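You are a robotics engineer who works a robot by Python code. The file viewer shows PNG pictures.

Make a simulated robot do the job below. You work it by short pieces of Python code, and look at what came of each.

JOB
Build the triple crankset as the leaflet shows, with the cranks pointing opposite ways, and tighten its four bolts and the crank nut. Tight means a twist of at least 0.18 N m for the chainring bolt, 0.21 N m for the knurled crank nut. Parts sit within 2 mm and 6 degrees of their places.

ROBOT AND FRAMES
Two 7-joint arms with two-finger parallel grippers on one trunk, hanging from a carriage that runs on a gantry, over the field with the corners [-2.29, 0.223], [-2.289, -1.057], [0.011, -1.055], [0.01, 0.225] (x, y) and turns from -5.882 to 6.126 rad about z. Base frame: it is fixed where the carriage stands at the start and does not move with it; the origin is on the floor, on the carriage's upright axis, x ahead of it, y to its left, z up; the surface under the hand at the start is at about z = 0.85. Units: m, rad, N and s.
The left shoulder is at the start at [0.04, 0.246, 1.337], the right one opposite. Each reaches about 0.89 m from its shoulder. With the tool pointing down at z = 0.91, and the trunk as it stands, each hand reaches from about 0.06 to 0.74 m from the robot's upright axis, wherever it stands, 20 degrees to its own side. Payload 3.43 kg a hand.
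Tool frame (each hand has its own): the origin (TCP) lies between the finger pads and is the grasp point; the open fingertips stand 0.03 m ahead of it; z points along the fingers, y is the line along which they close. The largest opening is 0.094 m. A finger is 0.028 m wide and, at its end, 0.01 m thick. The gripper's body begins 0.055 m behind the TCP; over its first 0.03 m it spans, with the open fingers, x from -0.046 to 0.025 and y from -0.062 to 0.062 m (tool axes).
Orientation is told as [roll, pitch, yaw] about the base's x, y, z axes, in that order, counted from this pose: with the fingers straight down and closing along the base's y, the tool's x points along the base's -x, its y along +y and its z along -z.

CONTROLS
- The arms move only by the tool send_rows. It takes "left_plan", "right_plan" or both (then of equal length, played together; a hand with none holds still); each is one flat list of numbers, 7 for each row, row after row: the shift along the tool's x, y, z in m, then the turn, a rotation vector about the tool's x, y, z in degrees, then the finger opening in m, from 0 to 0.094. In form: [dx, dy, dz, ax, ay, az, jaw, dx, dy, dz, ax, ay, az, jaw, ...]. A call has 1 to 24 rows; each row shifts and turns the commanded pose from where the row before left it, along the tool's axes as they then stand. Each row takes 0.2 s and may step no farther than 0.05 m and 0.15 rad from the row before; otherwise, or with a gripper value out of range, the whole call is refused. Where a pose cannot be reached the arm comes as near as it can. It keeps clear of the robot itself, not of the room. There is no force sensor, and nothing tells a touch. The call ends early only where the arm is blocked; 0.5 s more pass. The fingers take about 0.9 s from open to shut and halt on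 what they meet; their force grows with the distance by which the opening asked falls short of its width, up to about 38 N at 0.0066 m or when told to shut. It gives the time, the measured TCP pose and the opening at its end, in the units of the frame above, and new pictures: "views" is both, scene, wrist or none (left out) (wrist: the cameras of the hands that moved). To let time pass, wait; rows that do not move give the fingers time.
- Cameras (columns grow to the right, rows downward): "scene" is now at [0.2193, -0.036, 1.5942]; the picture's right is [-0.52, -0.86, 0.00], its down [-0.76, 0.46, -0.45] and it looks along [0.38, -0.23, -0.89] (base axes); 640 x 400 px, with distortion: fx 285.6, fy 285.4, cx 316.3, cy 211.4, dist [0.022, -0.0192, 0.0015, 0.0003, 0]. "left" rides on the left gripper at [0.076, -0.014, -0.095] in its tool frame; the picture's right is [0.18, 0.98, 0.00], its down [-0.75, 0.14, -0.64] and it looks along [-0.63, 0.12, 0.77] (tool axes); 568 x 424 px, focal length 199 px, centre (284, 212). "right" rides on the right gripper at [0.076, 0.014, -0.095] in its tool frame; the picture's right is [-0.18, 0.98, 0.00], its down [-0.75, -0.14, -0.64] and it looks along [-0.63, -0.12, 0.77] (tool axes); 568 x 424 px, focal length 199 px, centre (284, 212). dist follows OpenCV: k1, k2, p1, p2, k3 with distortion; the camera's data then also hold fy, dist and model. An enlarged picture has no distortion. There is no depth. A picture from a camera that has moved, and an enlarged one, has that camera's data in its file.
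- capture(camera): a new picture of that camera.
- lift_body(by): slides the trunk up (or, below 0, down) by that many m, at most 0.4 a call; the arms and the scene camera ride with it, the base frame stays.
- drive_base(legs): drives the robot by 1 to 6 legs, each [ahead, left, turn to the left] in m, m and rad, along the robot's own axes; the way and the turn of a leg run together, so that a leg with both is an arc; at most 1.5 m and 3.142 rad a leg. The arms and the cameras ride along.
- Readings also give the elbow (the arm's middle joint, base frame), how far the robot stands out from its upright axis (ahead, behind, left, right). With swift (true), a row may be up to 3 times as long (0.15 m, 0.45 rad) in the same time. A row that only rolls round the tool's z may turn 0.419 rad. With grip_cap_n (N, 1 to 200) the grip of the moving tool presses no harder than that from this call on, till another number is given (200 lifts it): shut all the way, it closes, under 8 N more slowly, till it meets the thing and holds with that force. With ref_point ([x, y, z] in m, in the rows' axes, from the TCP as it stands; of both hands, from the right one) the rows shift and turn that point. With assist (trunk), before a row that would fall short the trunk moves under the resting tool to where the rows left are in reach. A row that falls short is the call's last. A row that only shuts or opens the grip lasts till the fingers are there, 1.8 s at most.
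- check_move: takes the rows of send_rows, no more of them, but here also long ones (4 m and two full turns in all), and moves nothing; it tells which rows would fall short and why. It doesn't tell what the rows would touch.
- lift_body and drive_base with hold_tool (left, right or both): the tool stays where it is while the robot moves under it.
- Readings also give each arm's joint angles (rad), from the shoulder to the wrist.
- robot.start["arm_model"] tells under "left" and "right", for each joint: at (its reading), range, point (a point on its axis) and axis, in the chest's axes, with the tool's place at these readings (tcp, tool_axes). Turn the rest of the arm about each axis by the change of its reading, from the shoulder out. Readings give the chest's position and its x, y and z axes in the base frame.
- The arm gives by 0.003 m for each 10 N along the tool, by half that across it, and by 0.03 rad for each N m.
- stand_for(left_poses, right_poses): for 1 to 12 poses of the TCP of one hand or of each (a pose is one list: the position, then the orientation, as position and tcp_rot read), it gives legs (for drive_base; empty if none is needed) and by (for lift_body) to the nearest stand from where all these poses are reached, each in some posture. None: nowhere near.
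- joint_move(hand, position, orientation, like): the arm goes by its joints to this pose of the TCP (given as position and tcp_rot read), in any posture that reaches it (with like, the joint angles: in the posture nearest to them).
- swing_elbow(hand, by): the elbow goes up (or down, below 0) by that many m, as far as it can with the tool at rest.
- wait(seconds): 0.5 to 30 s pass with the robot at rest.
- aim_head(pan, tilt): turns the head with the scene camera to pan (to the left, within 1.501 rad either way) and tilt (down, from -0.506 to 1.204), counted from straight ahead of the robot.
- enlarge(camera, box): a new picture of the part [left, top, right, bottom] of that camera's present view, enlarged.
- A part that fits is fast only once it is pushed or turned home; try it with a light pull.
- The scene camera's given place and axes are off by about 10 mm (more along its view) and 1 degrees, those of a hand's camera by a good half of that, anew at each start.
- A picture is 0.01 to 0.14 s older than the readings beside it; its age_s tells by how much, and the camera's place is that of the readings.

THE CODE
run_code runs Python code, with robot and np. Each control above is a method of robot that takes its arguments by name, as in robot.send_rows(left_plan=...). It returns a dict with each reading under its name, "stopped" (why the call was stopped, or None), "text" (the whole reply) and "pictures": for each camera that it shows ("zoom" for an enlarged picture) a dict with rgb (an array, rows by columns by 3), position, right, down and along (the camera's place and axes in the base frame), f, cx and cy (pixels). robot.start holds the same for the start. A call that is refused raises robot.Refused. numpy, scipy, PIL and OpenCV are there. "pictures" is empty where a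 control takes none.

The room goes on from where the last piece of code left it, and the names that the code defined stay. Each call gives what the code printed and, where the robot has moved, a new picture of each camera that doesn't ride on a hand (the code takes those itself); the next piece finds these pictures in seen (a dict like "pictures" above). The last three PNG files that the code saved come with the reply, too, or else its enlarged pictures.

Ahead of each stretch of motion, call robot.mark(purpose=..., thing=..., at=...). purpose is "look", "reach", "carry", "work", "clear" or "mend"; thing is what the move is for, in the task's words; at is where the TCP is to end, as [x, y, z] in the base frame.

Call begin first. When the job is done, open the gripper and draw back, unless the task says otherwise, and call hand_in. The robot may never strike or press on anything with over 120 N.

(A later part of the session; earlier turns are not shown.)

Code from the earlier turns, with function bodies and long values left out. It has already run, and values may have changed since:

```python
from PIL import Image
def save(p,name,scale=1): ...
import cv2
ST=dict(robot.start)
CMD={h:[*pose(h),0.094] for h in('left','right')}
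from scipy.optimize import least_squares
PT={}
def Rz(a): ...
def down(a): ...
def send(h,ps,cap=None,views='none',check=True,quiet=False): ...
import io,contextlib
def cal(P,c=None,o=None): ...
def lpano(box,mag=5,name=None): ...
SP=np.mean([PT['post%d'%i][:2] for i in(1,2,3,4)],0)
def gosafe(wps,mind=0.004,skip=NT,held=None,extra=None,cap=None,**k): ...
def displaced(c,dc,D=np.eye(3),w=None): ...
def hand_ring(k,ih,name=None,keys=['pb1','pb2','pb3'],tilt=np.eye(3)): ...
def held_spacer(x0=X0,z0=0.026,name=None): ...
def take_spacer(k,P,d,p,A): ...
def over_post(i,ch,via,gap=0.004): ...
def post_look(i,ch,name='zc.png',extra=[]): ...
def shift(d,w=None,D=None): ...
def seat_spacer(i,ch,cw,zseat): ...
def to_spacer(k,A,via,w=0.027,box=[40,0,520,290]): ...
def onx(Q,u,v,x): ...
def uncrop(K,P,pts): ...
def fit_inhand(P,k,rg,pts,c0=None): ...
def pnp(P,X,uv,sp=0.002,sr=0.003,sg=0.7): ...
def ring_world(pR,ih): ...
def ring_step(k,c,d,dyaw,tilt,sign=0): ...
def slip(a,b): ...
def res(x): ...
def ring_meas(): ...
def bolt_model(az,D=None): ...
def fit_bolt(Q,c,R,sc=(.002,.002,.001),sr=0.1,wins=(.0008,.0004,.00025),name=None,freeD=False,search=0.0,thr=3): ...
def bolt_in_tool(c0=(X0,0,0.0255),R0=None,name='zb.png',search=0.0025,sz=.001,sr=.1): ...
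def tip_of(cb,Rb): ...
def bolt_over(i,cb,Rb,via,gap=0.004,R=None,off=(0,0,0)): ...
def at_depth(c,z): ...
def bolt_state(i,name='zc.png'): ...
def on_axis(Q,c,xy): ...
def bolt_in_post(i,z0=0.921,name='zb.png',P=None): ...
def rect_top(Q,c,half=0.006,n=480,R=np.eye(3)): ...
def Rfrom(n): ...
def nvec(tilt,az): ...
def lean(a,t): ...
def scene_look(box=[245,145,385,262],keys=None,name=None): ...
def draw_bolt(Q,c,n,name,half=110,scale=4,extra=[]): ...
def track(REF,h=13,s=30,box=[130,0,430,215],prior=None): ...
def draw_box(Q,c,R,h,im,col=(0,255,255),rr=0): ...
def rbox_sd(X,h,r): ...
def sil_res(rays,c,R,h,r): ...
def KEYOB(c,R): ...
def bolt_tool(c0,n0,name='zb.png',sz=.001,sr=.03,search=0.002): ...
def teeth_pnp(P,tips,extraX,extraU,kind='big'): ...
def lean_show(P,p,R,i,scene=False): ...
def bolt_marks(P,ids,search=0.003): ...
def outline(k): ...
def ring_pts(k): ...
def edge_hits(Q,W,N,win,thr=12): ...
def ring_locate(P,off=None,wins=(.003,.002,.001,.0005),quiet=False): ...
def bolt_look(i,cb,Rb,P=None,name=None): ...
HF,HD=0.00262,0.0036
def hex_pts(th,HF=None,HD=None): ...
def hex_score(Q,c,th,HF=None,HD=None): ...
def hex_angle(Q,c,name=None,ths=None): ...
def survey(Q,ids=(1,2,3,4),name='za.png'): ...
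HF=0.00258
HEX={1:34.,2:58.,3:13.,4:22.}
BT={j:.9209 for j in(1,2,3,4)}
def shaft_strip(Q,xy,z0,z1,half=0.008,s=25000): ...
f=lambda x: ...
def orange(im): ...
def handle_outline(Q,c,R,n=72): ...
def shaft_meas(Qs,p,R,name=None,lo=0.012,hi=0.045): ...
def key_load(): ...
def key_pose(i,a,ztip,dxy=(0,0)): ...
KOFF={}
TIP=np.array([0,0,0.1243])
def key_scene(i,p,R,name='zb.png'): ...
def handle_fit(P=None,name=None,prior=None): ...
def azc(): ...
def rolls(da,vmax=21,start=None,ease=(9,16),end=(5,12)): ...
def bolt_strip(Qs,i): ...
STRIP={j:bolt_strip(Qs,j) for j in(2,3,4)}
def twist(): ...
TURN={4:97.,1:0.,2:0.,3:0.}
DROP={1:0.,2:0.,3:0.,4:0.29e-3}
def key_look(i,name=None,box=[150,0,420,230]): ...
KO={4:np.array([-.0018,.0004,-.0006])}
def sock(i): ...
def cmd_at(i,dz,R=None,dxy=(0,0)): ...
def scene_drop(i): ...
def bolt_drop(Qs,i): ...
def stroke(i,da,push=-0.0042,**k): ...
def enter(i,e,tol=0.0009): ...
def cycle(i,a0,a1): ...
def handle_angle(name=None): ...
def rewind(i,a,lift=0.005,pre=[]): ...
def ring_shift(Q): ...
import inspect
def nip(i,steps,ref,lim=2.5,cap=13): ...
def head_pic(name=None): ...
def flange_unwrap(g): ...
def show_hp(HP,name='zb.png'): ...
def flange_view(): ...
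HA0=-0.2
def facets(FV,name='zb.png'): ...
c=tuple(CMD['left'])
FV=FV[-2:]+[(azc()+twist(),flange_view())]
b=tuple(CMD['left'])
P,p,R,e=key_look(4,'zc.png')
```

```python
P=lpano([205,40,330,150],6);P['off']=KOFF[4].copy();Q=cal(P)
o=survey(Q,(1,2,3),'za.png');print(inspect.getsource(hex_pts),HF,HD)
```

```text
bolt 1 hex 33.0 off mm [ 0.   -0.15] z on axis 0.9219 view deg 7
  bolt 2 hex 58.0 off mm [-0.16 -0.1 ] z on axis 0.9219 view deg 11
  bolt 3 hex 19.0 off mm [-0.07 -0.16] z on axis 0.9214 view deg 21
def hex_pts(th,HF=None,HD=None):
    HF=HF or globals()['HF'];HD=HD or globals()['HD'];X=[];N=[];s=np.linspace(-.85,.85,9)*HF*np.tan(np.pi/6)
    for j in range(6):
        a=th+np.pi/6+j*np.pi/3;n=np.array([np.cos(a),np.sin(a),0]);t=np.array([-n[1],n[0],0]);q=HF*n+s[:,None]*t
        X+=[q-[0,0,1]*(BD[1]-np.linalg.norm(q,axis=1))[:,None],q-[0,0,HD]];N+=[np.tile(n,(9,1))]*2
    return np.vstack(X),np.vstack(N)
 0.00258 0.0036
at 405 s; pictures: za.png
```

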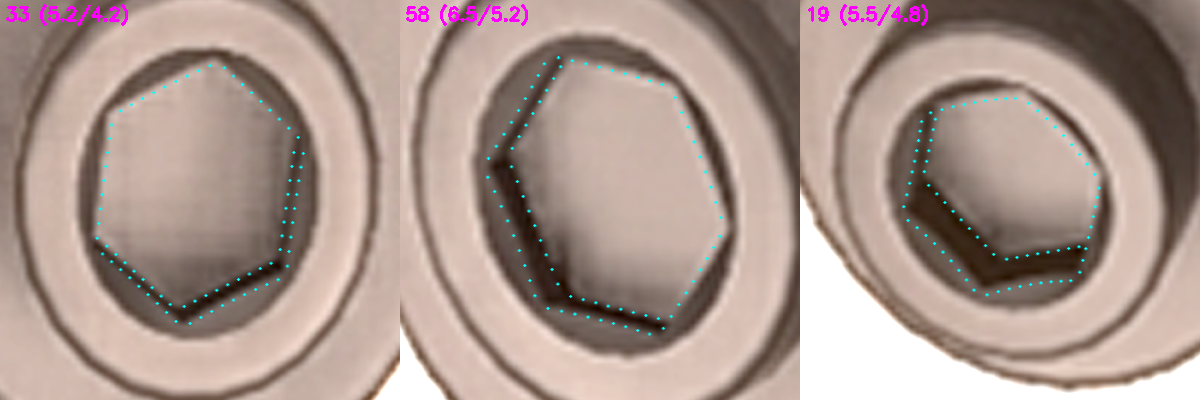

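```python
HEX.update({1:33,2:58,3:18})
def key_route(i0,i1,a1,ko,side,ztop=0.933,n=4):
    A={1:45,2:135,3:225,4:315};t0=A[i0];dt=((A[i1]-t0)*side)%360*side;a0=azc();w=[]
    def kp(xy,a,z): R=down(a);return (np.r_[xy,z]+ko-R@TIP,R,0)
    tw=CMD['left'][0]+CMD['left'][1]@TIP-ko
    w.append(kp(tw[:2],a0,ztop-.002))
    for k in range(1,n):
        t=np.radians(t0+dt*k/n);w.append(kp(np.array(SP[:2])+.031*np.array([np.cos(t),np.sin(t)]),a0+(a1-a0)*k/n,ztop+.002))
    w+=[kp(PT['post%d'%i1][:2],a1,ztop-.002),kp(PT['post%d'%i1][:2],a1,BT[i1]+.0028)];return w
KO[2]=np.array([-.0021,-.0003,-.0006]);KOFF[2]=KOFF[4].copy()
w=key_route(4,2,111,KO[2],1)
robot.mark(purpose='reach',thing='chainring bolt',at=[float(v) for v in w[-1][0]])
gosafe(w,held=.018,extra=key_load(),mind=0.0012,v=.025,blend=.008,vend=.003)
P,p,R,e=key_look(2,'zc.png');Qs=key_scene(2,p,R,'zb.png')
```

```text
clearance mm: load/b2 2.1@15, load/b4 4.3@0, finger/thread 4.6@2, load/thread 4.9@15
left t 406.6 pos [ 0.5977 -0.1336  1.0482] rpy deg [ -0.1   0.  -69.3] w 0.017 | err mm [2.9 0.  0.8] deg [-0.04  0.11 -0.27] q [0.546, 2.25, -1.292, 2.077, -0.778, 0.232, 1.347] stop None
  tip - socket mm [-0.35 -1.32  2.82] az 110.9 cmd-tip [-1.8  1.  -0.6] t 406.6
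  scene off [ 1.1  1.9 -2.1  0.3 -0.8  0.6] edges 464
  shaft lateral 0.00 mm (n 120) along [ 0.63 -0.78] end -6.00 mm edge 9 el 52
at 407 s; pictures: scene, zc.png, zb.png
```

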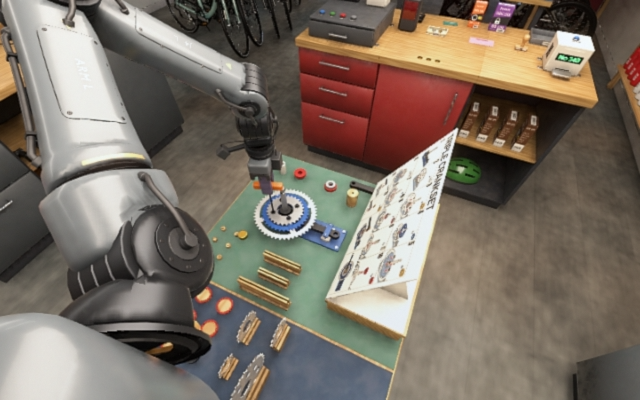

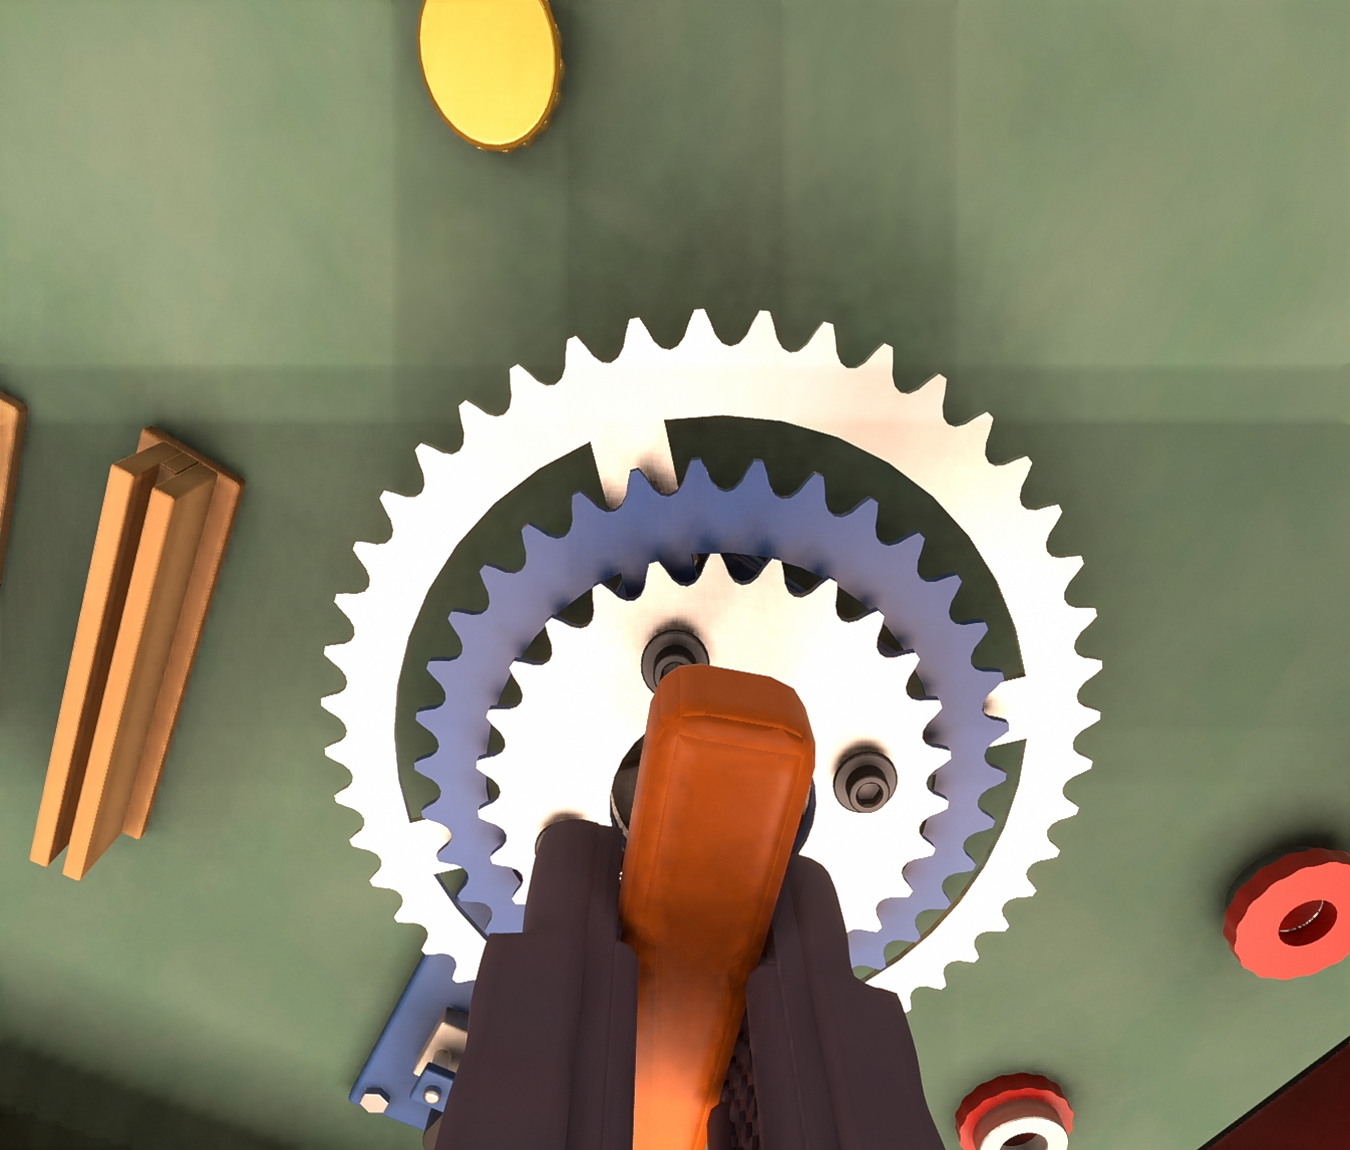

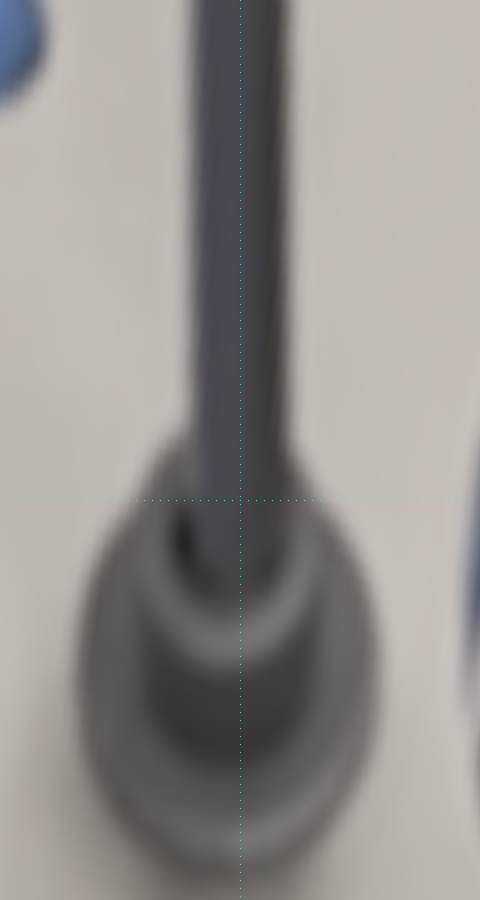

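```python
robot.mark(purpose='work',thing='chainring bolt',at=[float(v) for v in cmd_at(2,-.004)[0]])
P,p,R,e=enter(2,e)
P,p,R,e=stroke(2,126);save(P,'zc.png')
```

```text
tip - socket mm [0.71 0.47 0.69] az 110.9 cmd-tip [-2.5  0.3 -0.5] t 407.4
  tip - socket mm [ 0.35  0.04 -2.51] az 110.9 cmd-tip [-2.4  0.6 -2.1] t 408.7
  tip - socket mm [ 0.01 -0.27 -2.94] az -15.2 cmd-tip [-2.1  0.9 -1.3] t 410.6
   bolt 2 turned 126 expected drop 0.35 scene (0.4, 0.97, 0) twist -0.16 w 0.017
at 411 s; pictures: scene, zc.png
```

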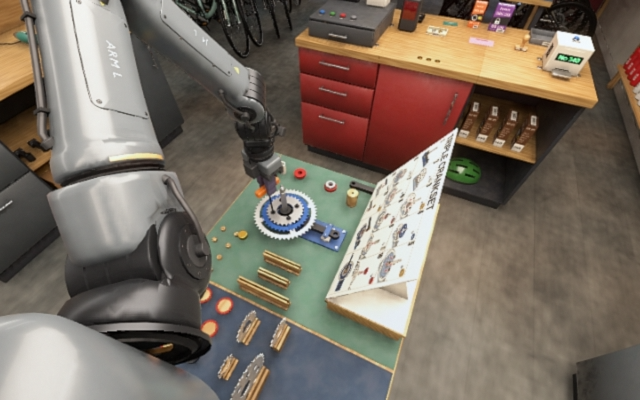

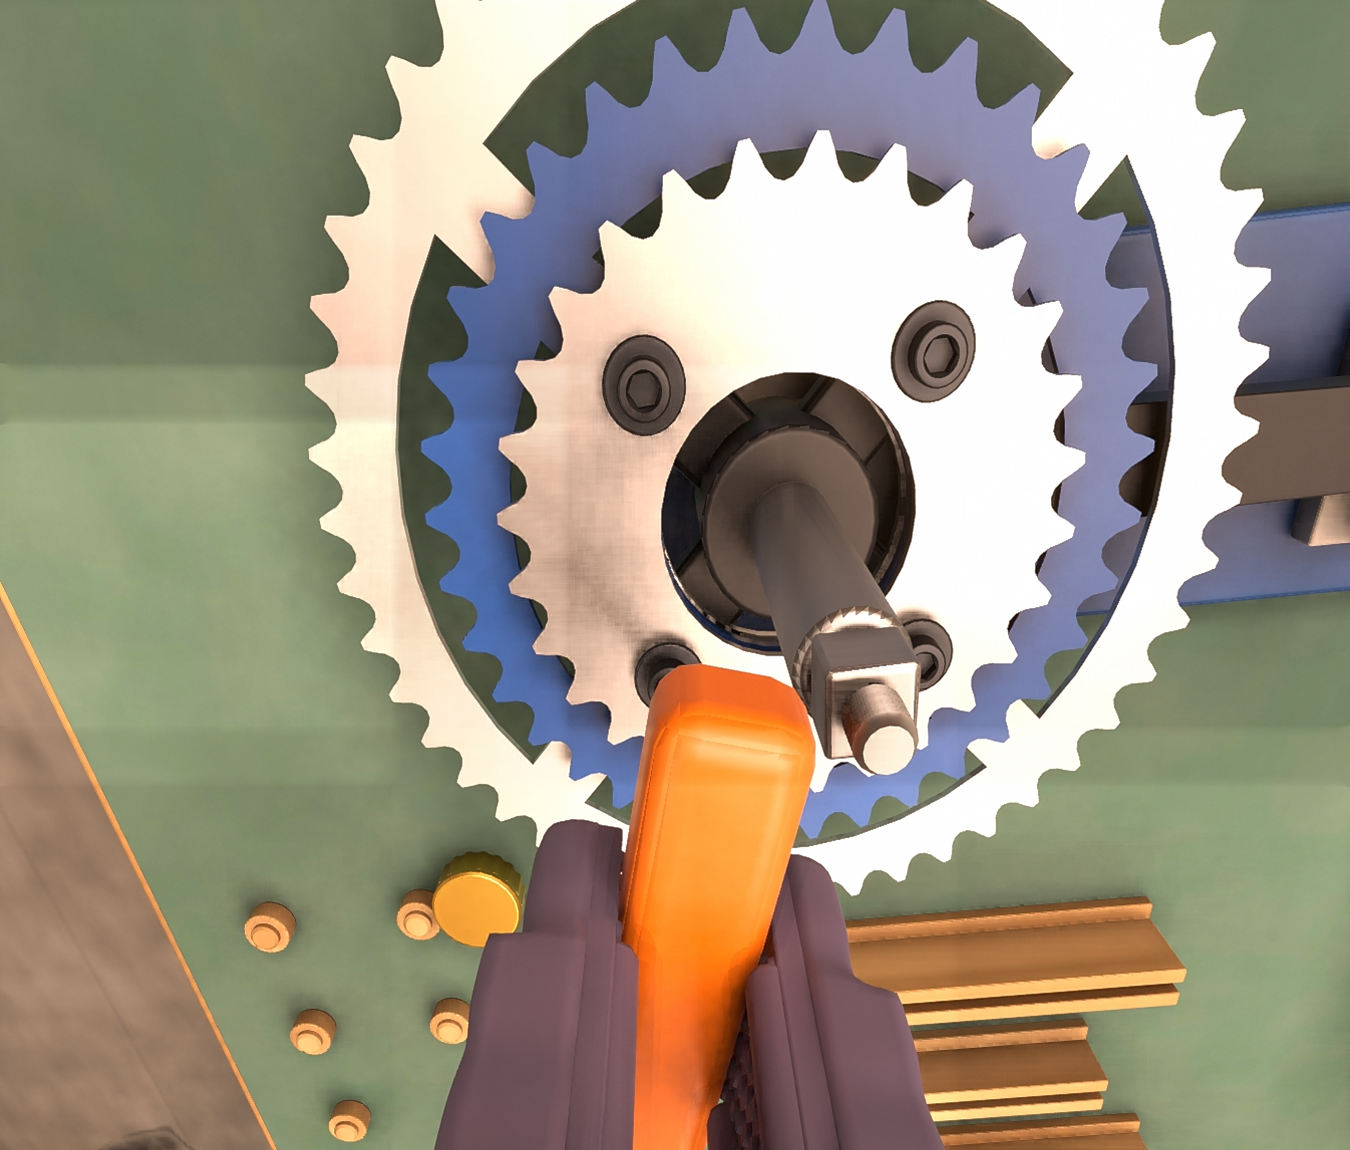

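```python
def hex_now(i,ids,name='za.png'):
    P=lpano([150,20,420,230],6) ;ring_locate(P,off=KOFF[i],quiet=True);Q=cal(P);T=[];out={}
    for j in ids:
        with contextlib.redirect_stdout(io.StringIO()): c,_=fit_bolt(Q,sock(j)+[0,0,.0008],np.eye(3),sc=(.001,.001,1e-5),sr=.01,search=0.0012)
        th,im=hex_angle(Q,c);T.append(cv2.resize(im,(400,400)));out[j]=th
    Image.fromarray(np.hstack(T)).save(name);return out
print(hex_now(2,(4,1)))
def cycle(i,a0,a1,off=4):
    P,p,R,e=rewind(i,a0+off,lift=.0054);P,p,R,e=enter(i,e);TURN[i]-=off;DROP[i]-=off/360*.001;out=stroke(i,a0+off-a1)
    assert abs(twist())<0.8,'twist';return out
for k in range(3): P,p,R,e=cycle(2,105,-15)
print(hex_now(2,(4,1),'zb.png'))
```

```text
{4: np.float64(31.0), 1: np.float64(34.0)}
  tip - socket mm [ 0.81 -0.12  1.96] az 108.9 cmd-tip [-2.9  0.7 -0.8] t 413.3
  tip - socket mm [ 0.49  0.07 -3.37] az 108.8 cmd-tip [-2.8  0.6 -1.2] t 414.6
  tip - socket mm [-0.02 -0.31 -3.08] az -14.9 cmd-tip [-2.3  0.9 -1.2] t 416.5
   bolt 2 turned 246 expected drop 0.68 scene (0.76, 0.98, 0) twist -0.10 w 0.017
  tip - socket mm [0.3  0.01 2.43] az 109.0 cmd-tip [-2.7  0.6 -1.3] t 419.2
  tip - socket mm [ 0.28  0.07 -3.38] az 108.9 cmd-tip [-2.7  0.6 -1.2] t 420.3
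  tip - socket mm [-0.02 -0.34 -3.08] az -15.4 cmd-tip [-2.4  1.  -1.2] t 422.3
   bolt 2 turned 366 expected drop 1.02 scene (1.07, 0.98, 0) twist -0.39 w 0.017
  tip - socket mm [-0.06  0.12  1.88] az 108.8 cmd-tip [-2.4  0.5 -0.7] t 425.0
  tip - socket mm [ 0.27  0.12 -3.38] az 108.7 cmd-tip [-2.7  0.5 -1.2] t 425.8
  tip - socket mm [ 0.   -0.35 -3.16] az -15.2 cmd-tip [-2.4  0.9 -1.1] t 427.9
   bolt 2 turned 486 expected drop 1.35 scene (1.44, 0.97, 0) twist -0.10 w 0.017
{4: np.float64(31.0), 1: np.float64(34.0)}
at 428 s; pictures: scene, za.png, zb.png
```

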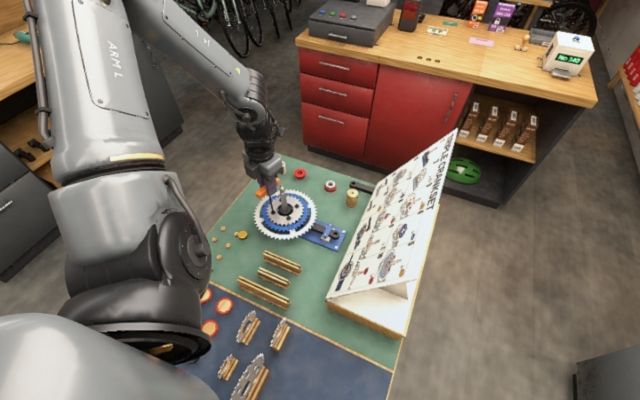

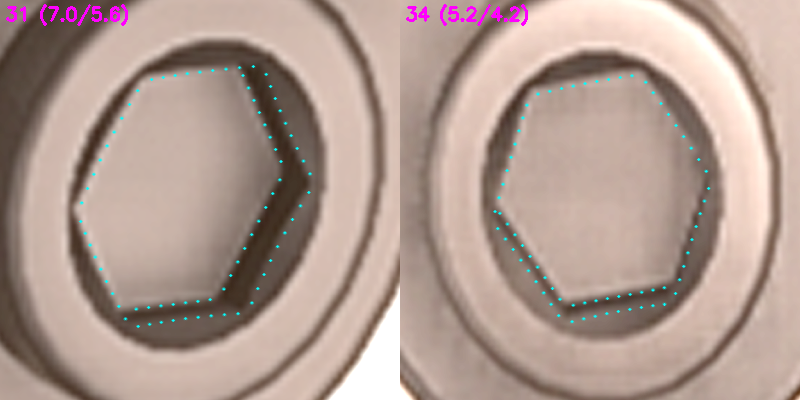

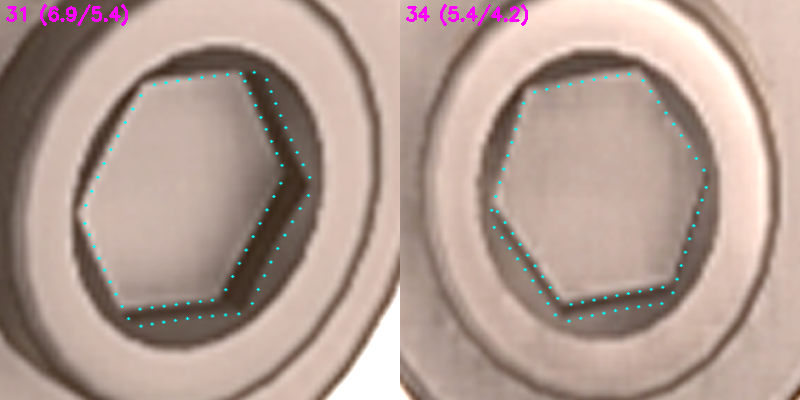

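```python
for k in range(6):
    P,p,R,e=cycle(2,105,-15);print('   lag',handle_angle('za.png'))
```

```text
tip - socket mm [-0.16  0.35  2.01] az 108.9 cmd-tip [-2.3  0.2 -0.9] t 430.5
  tip - socket mm [ 0.37  0.11 -3.49] az 108.8 cmd-tip [-2.8  0.4 -1.1] t 431.5
  tip - socket mm [ 0.   -0.37 -3.15] az -15.2 cmd-tip [-2.4  0.8 -1.1] t 433.4
   bolt 2 turned 606 expected drop 1.68 scene (1.77, 0.97, 0) twist -0.27 w 0.017
   lag -0.20462778397529277
  tip - socket mm [ 0.23 -0.11  2.06] az 108.8 cmd-tip [-2.6  0.6 -0.9] t 436.0
  tip - socket mm [ 0.26 -0.02 -3.34] az 108.8 cmd-tip [-2.7  0.5 -1.3] t 437.0
  tip - socket mm [-0.01 -0.39 -3.16] az -15.4 cmd-tip [-2.5  0.9 -1.1] t 439.0
   bolt 2 turned 726 expected drop 2.02 scene (2.09, 0.98, -1) twist -0.39 w 0.017
   lag -0.20462778397529277
  tip - socket mm [-0.07  0.07  1.6 ] az 109.1 cmd-tip [-2.4  0.4 -0.5] t 441.6
  tip - socket mm [ 0.28  0.14 -2.87] az 108.9 cmd-tip [-2.7  0.3 -1.7] t 442.6
  tip - socket mm [-0.02 -0.36 -3.16] az -15.4 cmd-tip [-2.4  0.8 -1.1] t 444.5
   bolt 2 turned 846 expected drop 2.35 scene (2.42, 0.99, 0) twist -0.33 w 0.017
   lag -0.30694167596293914
  tip - socket mm [-0.45  0.31  1.64] az 108.9 cmd-tip [-2.   0.2 -0.5] t 447.1
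  tip - socket mm [ 0.27  0.16 -3.34] az 108.7 cmd-tip [-2.6  0.2 -1.3] t 448.2
  tip - socket mm [-0.   -0.39 -3.18] az -15.3 cmd-tip [-2.3  0.8 -1.1] t 450.1
   bolt 2 turned 966 expected drop 2.68 scene (2.74, 0.98, 0) twist -0.33 w 0.017
   lag -0.20462778397529277
  tip - socket mm [ 0.43 -0.24  1.7 ] az 109.1 cmd-tip [-2.7  0.6 -0.6] t 452.8
  tip - socket mm [ 0.31  0.13 -3.33] az 108.9 cmd-tip [-2.7  0.3 -1.3] t 453.8
  tip - socket mm [ 0.01 -0.38 -3.18] az -15.2 cmd-tip [-2.4  0.8 -1.1] t 455.8
   bolt 2 turned 1086 expected drop 3.02 scene (3.1, 0.98, -1) twist -0.22 w 0.017
   lag -0.20462778397529277
  tip - socket mm [0.22 0.03 1.28] az 109.0 cmd-tip [-2.7  0.4 -0.1] t 458.6
  tip - socket mm [ 0.31  0.13 -3.34] az 109.0 cmd-tip [-2.8  0.3 -1.3] t 459.7
  tip - socket mm [ 0.01 -0.4  -3.13] az -14.7 cmd-tip [-2.5  0.8 -1.1] t 461.6
   bolt 2 turned 1206 expected drop 3.35 scene (3.43, 0.98, 0) twist 0.13 w 0.017
   lag -0.20462778397529277
at 462 s; pictures: scene, za.png
```

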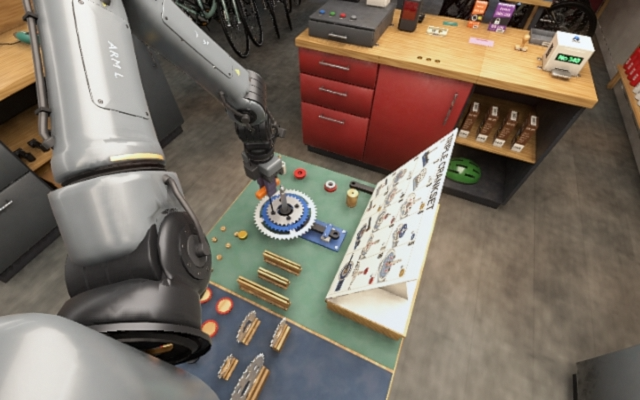

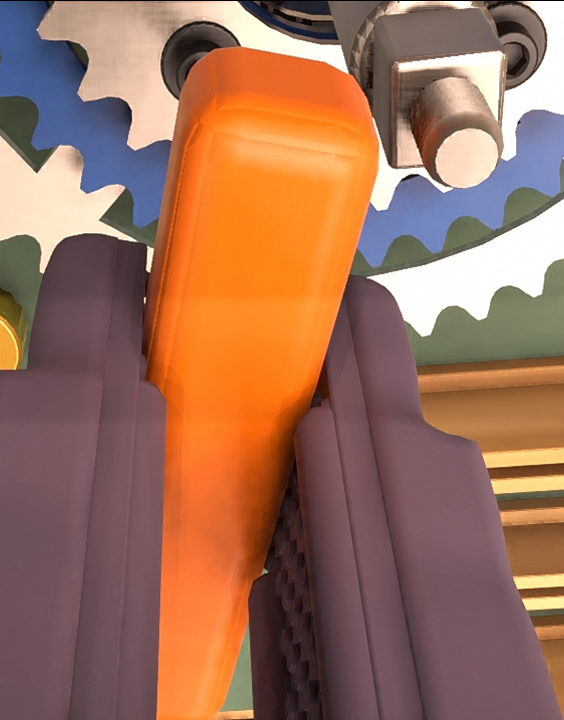

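```python
def lag_now():
    return -(np.mean([handle_angle('za.png') for k in range(1)])-HA0)
def finish(i,amin,first=None,goal=0.8,free=24):
    """tighten in steps till the handle lags by goal, or the stroke is used up"""
    L=0
    while azc()-amin>2.5:
        st=first or (free if L<0.17 else 11 if L<0.5 else 7);first=None;st=min(st,azc()-amin)
        send('left',rolls(-st,vmax=20,ease=(9,16),end=(5,12)),cap=20,quiet=True,check=False);TURN[i]+=st;L=lag_now()
        if L<0.17: DROP[i]=min(DROP[i]+st/360*.001,.00395)
        d=scene_drop(i)[0] if i in STRIP else None;FV.append((azc()+twist(),flange_view()))
        print('   az %.0f turned %.0f lag %.2f wrist %.2f w %.4f'%(azc(),TURN[i],L,twist(),ST['left_width']),d)
        if L>=goal or ST['left_width']>=.0177: return True
    return False
HA0=-0.2;FV=[]
P,p,R,e=rewind(2,109,lift=.0054);P,p,R,e=enter(2,e);TURN[2]-=4
print(finish(2,-15,first=90,free=34));P,p,R,e=key_look(2)
```

```text
tip - socket mm [ 0.41 -0.53  0.84] az 108.9 cmd-tip [-2.9  1.   0.3] t 464.2
  tip - socket mm [ 0.34  0.06 -3.41] az 109.0 cmd-tip [-3.   0.6 -1.2] t 465.1
code189:4: RuntimeWarning: invalid value encountered in power
  return np.clip(255*(g/110.)**.8,0,255).astype(np.uint8)
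code189:4: RuntimeWarning: invalid value encountered in cast
  return np.clip(255*(g/110.)**.8,0,255).astype(np.uint8)
   az 19 turned 1292 lag 0.00 wrist -0.12 w 0.0170 (3.61, 0.98, 0)
   az -15 turned 1326 lag 0.00 wrist -0.22 w 0.0170 (3.65, 0.97, 0)
False
  tip - socket mm [ 0.02 -0.27 -2.99] az -15.1 cmd-tip [-2.7  0.9 -1.3] t 468.1
at 468 s; pictures: scene, za.png
```

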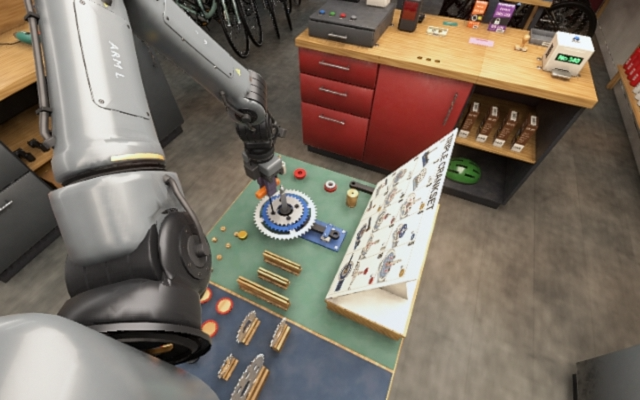

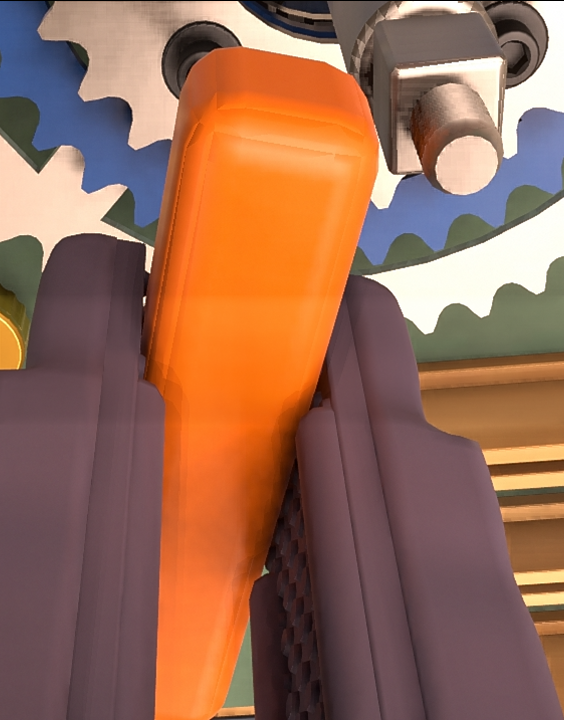

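```python
import warnings;warnings.filterwarnings('ignore')
FV=[]
P,p,R,e=rewind(2,111,lift=.006);P,p,R,e=enter(2,e);TURN[2]-=6
print(finish(2,-15,first=36,free=24));P,p,R,e=key_look(2);facets(FV)
```

```text
tip - socket mm [0.34 1.02 1.37] az 110.9 cmd-tip [-3.  -0.4  0.4] t 470.6
  tip - socket mm [ 0.31  0.02 -3.31] az 110.7 cmd-tip [-3.1  0.3 -1.3] t 471.7
   az 75 turned 1356 lag -0.10 wrist -0.14 w 0.0175 (3.78, 0.98, 0)
   az 51 turned 1380 lag -0.10 wrist 0.26 w 0.0175 (3.78, 0.96, 0)
   az 27 turned 1404 lag 0.11 wrist 0.08 w 0.0175 (3.8, 0.97, 0)
   az 3 turned 1428 lag 0.11 wrist 0.01 w 0.0175 (3.9, 0.97, 0)
   az -15 turned 1446 lag 0.11 wrist -0.05 w 0.0175 (3.9, 0.97, 0)
False
  tip - socket mm [ 0.01 -0.26 -2.97] az -14.9 cmd-tip [-2.8  0.5 -1.4] t 476.5
at 476 s; pictures: scene, za.png, zb.png
```

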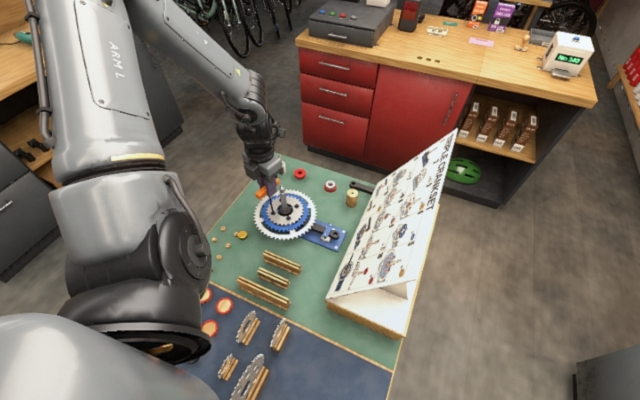

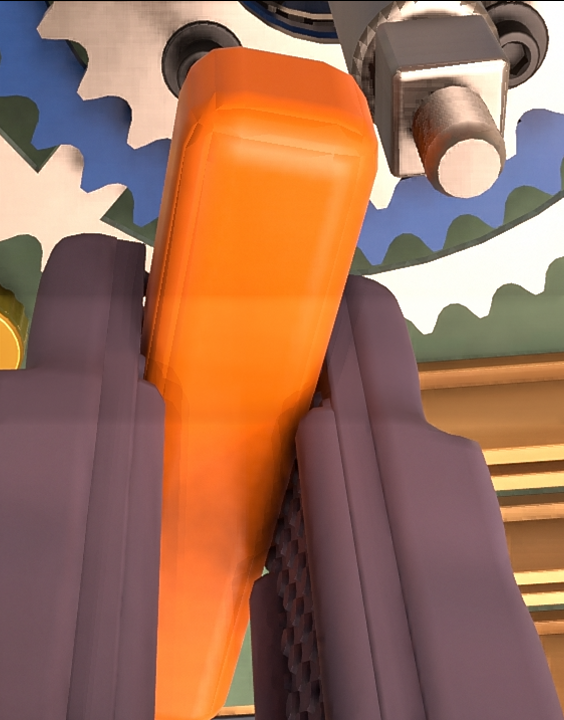

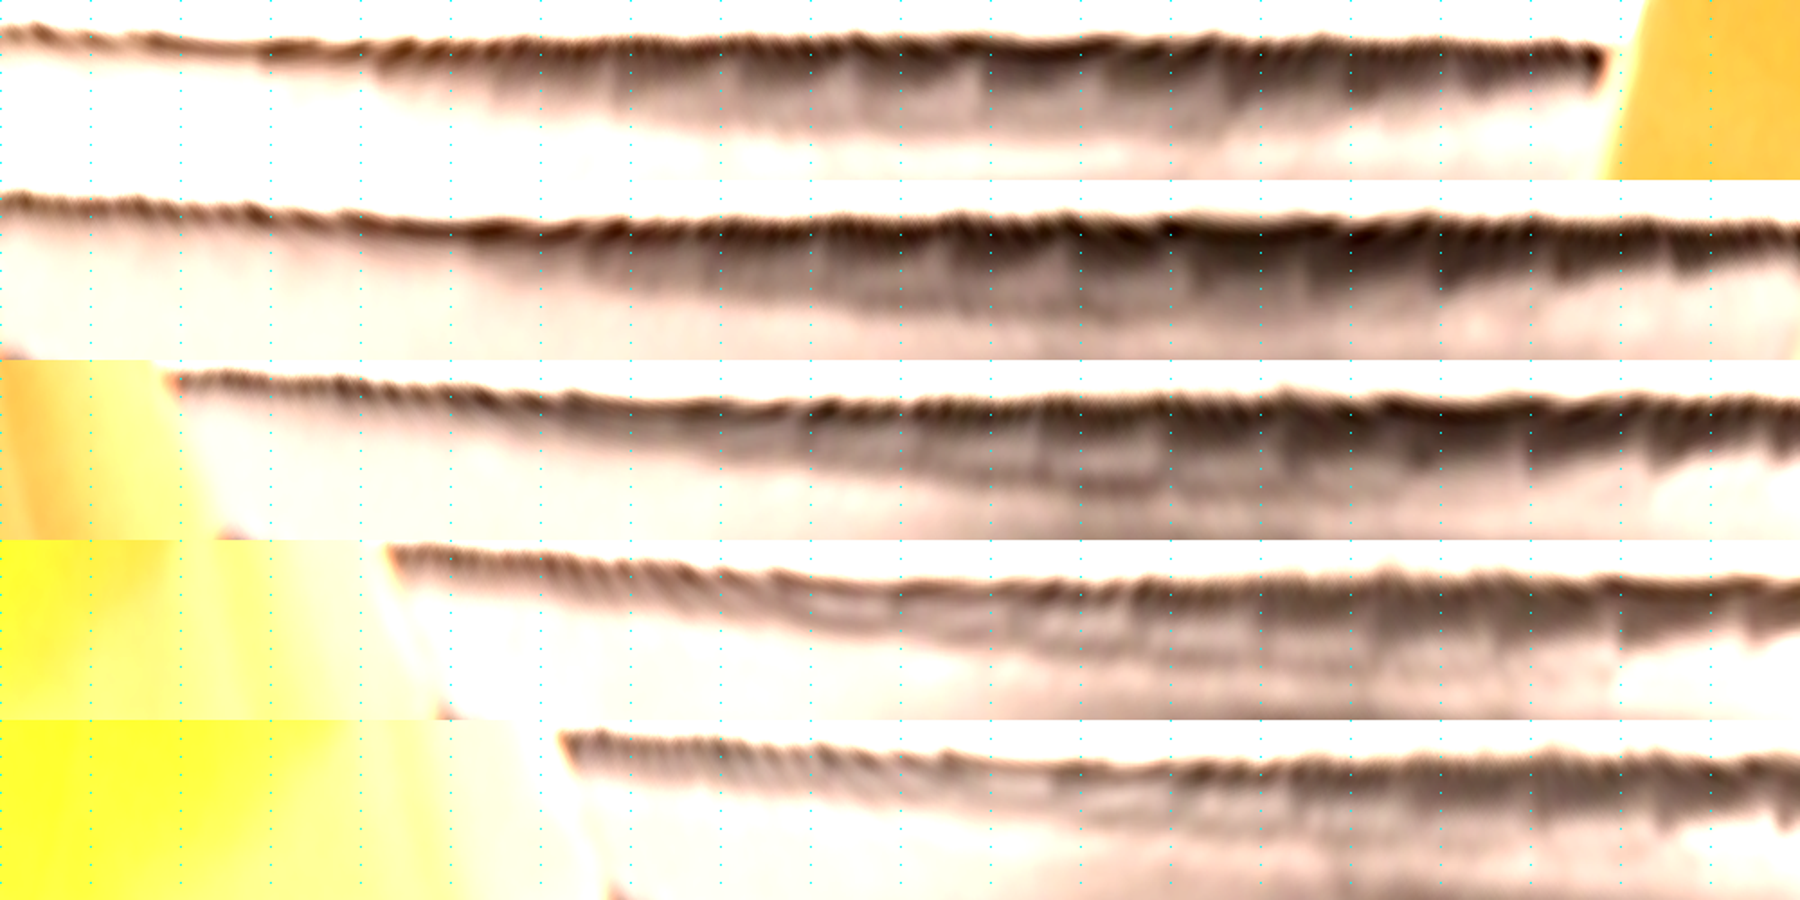

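```python
FV=[];DROP[2]=.0039
b=tuple(CMD['left']);pre=[(b[0],Rz(5)@b[1],0)]
P,p,R,e=rewind(2,112,lift=.006,pre=pre);P,p,R,e=enter(2,e);TURN[2]-=7
print(finish(2,-15,first=30,free=22));P,p,R,e=key_look(2)
def facets(FV,name='zb.png'):
    """in the hand's frame: edges that stay put mean that the bolt follows the key"""
    out=[]
    for a,g in FV:
        G=g.astype(np.float32).mean(-1);th=np.radians(np.arange(-215,-50,1.));r=np.arange(170,222,.5);c0=np.array([220.,222.])
        v=cv2.remap(G,(c0[0]+r[:,None]*np.cos(th)).astype(np.float32),(c0[1]+r[:,None]*np.sin(th)).astype(np.float32),cv2.INTER_LINEAR,borderValue=255);k=(v[4:]-v[:-4]).argmax(0)+2
        X=c0+r[k][:,None]*np.stack([np.cos(th),np.sin(th)],1);s=least_squares(lambda x:np.linalg.norm(X-x[:2],axis=1)-x[2],[*c0,198],loss='cauchy');cx,cy,rr=s.x
        th=np.radians(np.arange(-165,-45,.1));r=rr+np.arange(6,-26,-.4)
        u=cv2.remap(g,(cx+r[:,None]*np.cos(th)).astype(np.float32),(cy+r[:,None]*np.sin(th)).astype(np.float32),cv2.INTER_CUBIC);u=np.clip((u.astype(float)-40)*1.5,0,255).astype(np.uint8);cv2.putText(u,'%.1f'%a,(5,70),0,.7,(0,160,0),2);out.append(u)
    im=np.vstack(out);im[::10,::100]=(0,255,255);Image.fromarray(im).save(name)
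facets(FV)
```

```text
tip - socket mm [-1.16  0.23  1.87] az 112.0 cmd-tip [-1.6  0.  -0.3] t 479.2
  tip - socket mm [ 0.38 -0.06 -3.01] az 111.8 cmd-tip [-2.2  0.1 -1.6] t 480.3
   az 82 turned 1469 lag 0.00 wrist 0.48 w 0.0172 (3.87, 0.97, 0)
   az 60 turned 1491 lag 0.11 wrist 0.14 w 0.0172 (3.93, 0.97, 0)
   az 38 turned 1513 lag 0.21 wrist 0.31 w 0.0172 (3.94, 0.97, 0)
   az 27 turned 1524 lag 1.23 wrist 0.88 w 0.0178 (3.95, 0.97, 0)
True
  tip - socket mm [ 0.22 -0.4  -3.22] az 28.1 cmd-tip [-2.1  0.5 -1.3] t 484.0
at 484 s; pictures: scene, za.png, zb.png
```

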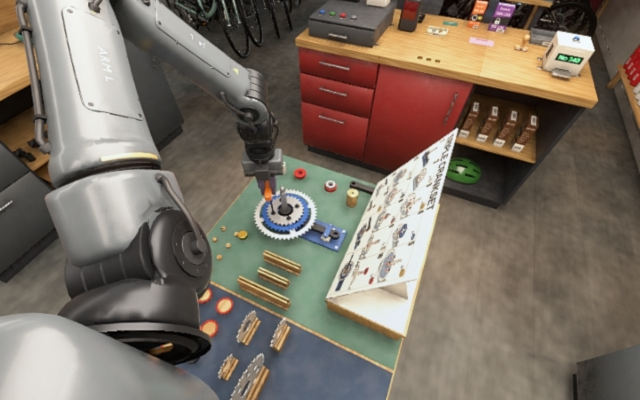

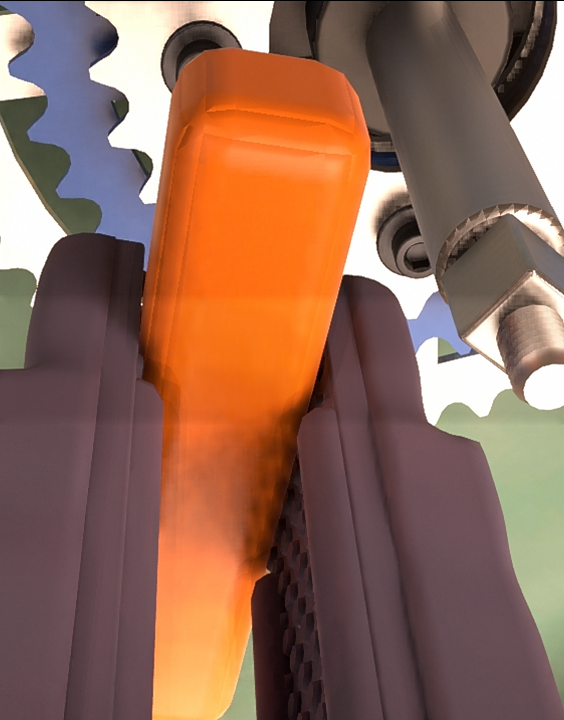

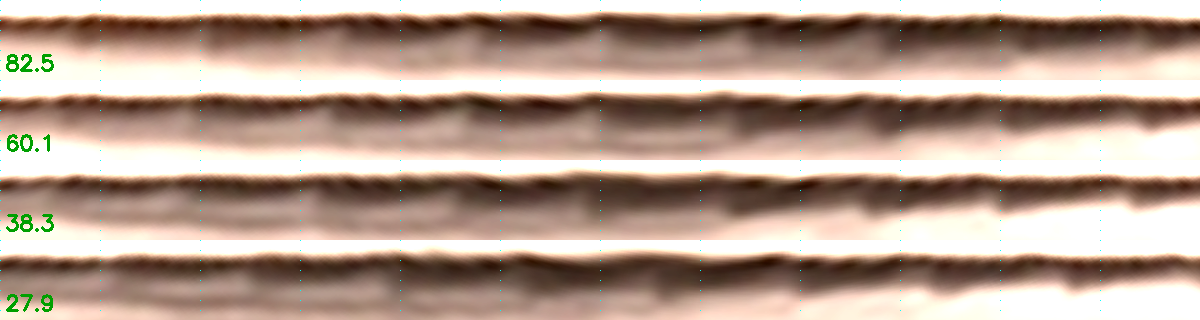

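```python
def release(i,back=17):
    robot.mark(purpose='clear',thing='chainring bolt',at=[float(v) for v in CMD['left'][0]+[0,0,.009]])
    send('left',rolls(back,vmax=7,ease=(3,5),end=(3,)),cap=3,quiet=True,check=False);L=lag_now();print('   eased: lag %.2f w %.4f'%(L,ST['left_width']));FV.append((azc()+twist(),flange_view()))
    assert abs(L)<.6
    b=tuple(CMD['left']);send('left',[(b[0]+[0,0,z],b[1],0) for z in(.001,.003,.006,.009)],cap=200,quiet=True)
    P,p,R,e=key_look(i,'zc.png');assert e[2]>.003;return P,p,R,e
P,p,R,e=release(2);facets(FV);x=handle_fit();Qs=key_scene(2,p,R,'za.png')
```

```text
eased: lag -0.30 w 0.0179
  tip - socket mm [-0.11 -0.48  4.83] az 43.9 cmd-tip [-1.7  0.6 -0.4] t 486.2
  handle in hand mm [-0.14 -0.26 -0.43] deg [-0.17  0.35  0.2 ] n 32
  scene off [ 1.5  1.4 -1.9  0.7 -0.3  0.9] edges 472
  shaft lateral 0.20 mm (n 120) along [ 0.64 -0.77] end -4.80 mm edge 5 el 52
at 486 s; pictures: scene, zc.png, zb.png, za.png
```

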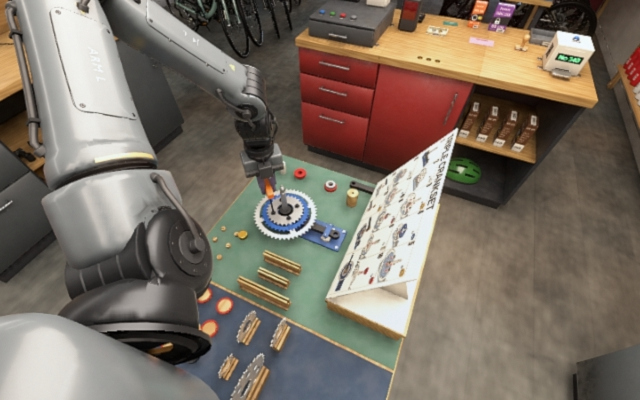

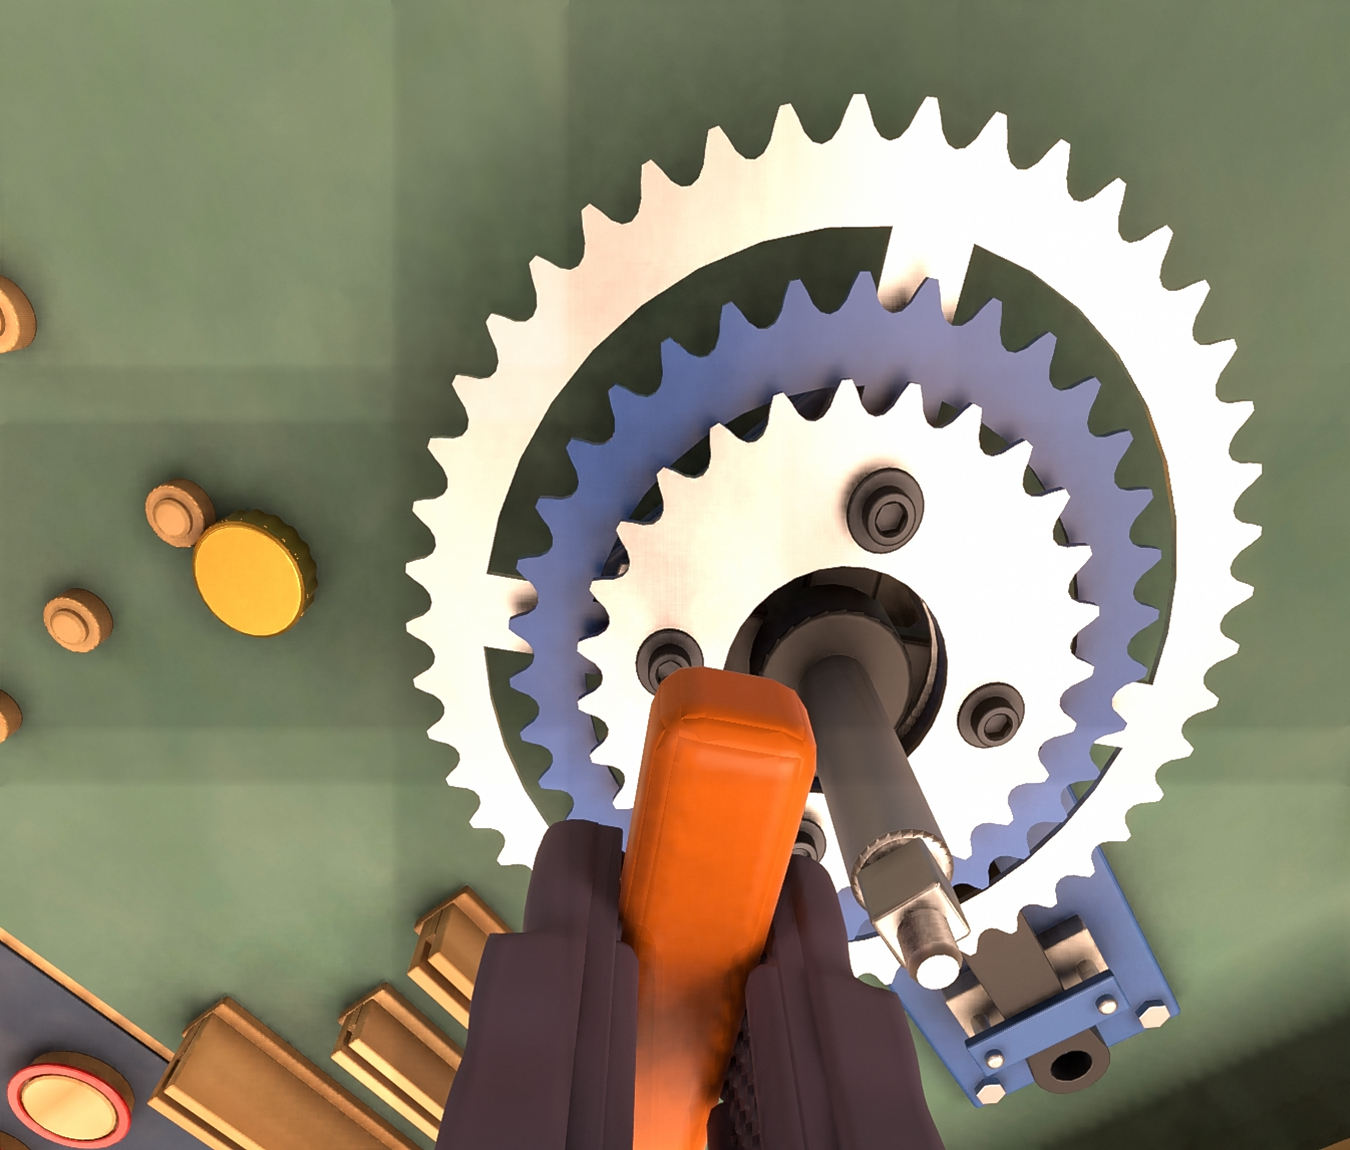

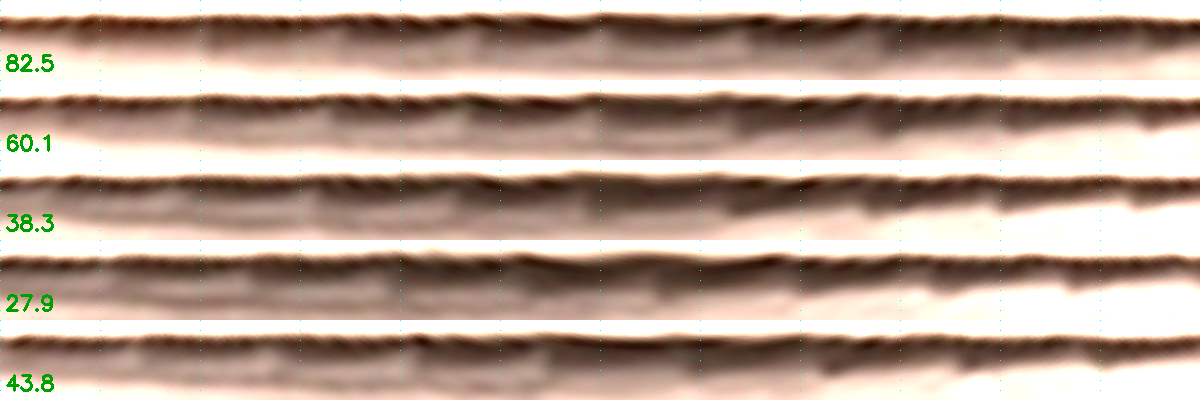

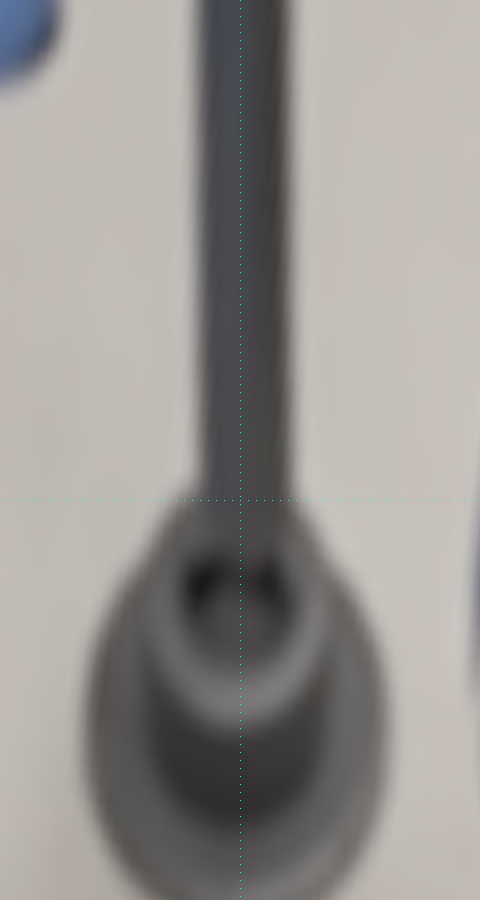

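```python
KO[1]=np.array([-.0021,0.0,-.0006]);KOFF[1]=KOFF[2].copy()
w=key_route(2,1,22,KO[1],-1,n=2)
robot.mark(purpose='reach',thing='chainring bolt',at=[float(v) for v in w[-1][0]])
gosafe(w,held=.018,extra=key_load(),mind=0.0012,v=.02,blend=.008,vend=.003)
P,p,R,e=key_look(1,'zc.png');print(hex_now(1,(2,4,3)))
```

```text
clearance mm: load/b1 2.1@13, load/thread 3.3@13, load/b2 3.4@0, finger/thread 6.0@6
left t 488.0 pos [ 0.6504 -0.1321  1.0484] rpy deg [   0.2    0.4 -158.3] w 0.0169 | err mm [2.  1.1 1. ] deg [-0.01 -0.44 -0.25] q [0.246, 2.222, -1.155, 1.911, -0.604, 0.356, -0.169] stop None
  tip - socket mm [-1.21 -0.57  2.88] az 21.8 cmd-tip [-0.9  0.6 -0.7] t 488.0
{2: np.float64(43.0), 4: np.float64(31.0), 3: np.float64(26.0)}
at 488 s; pictures: scene, zc.png, za.png
```

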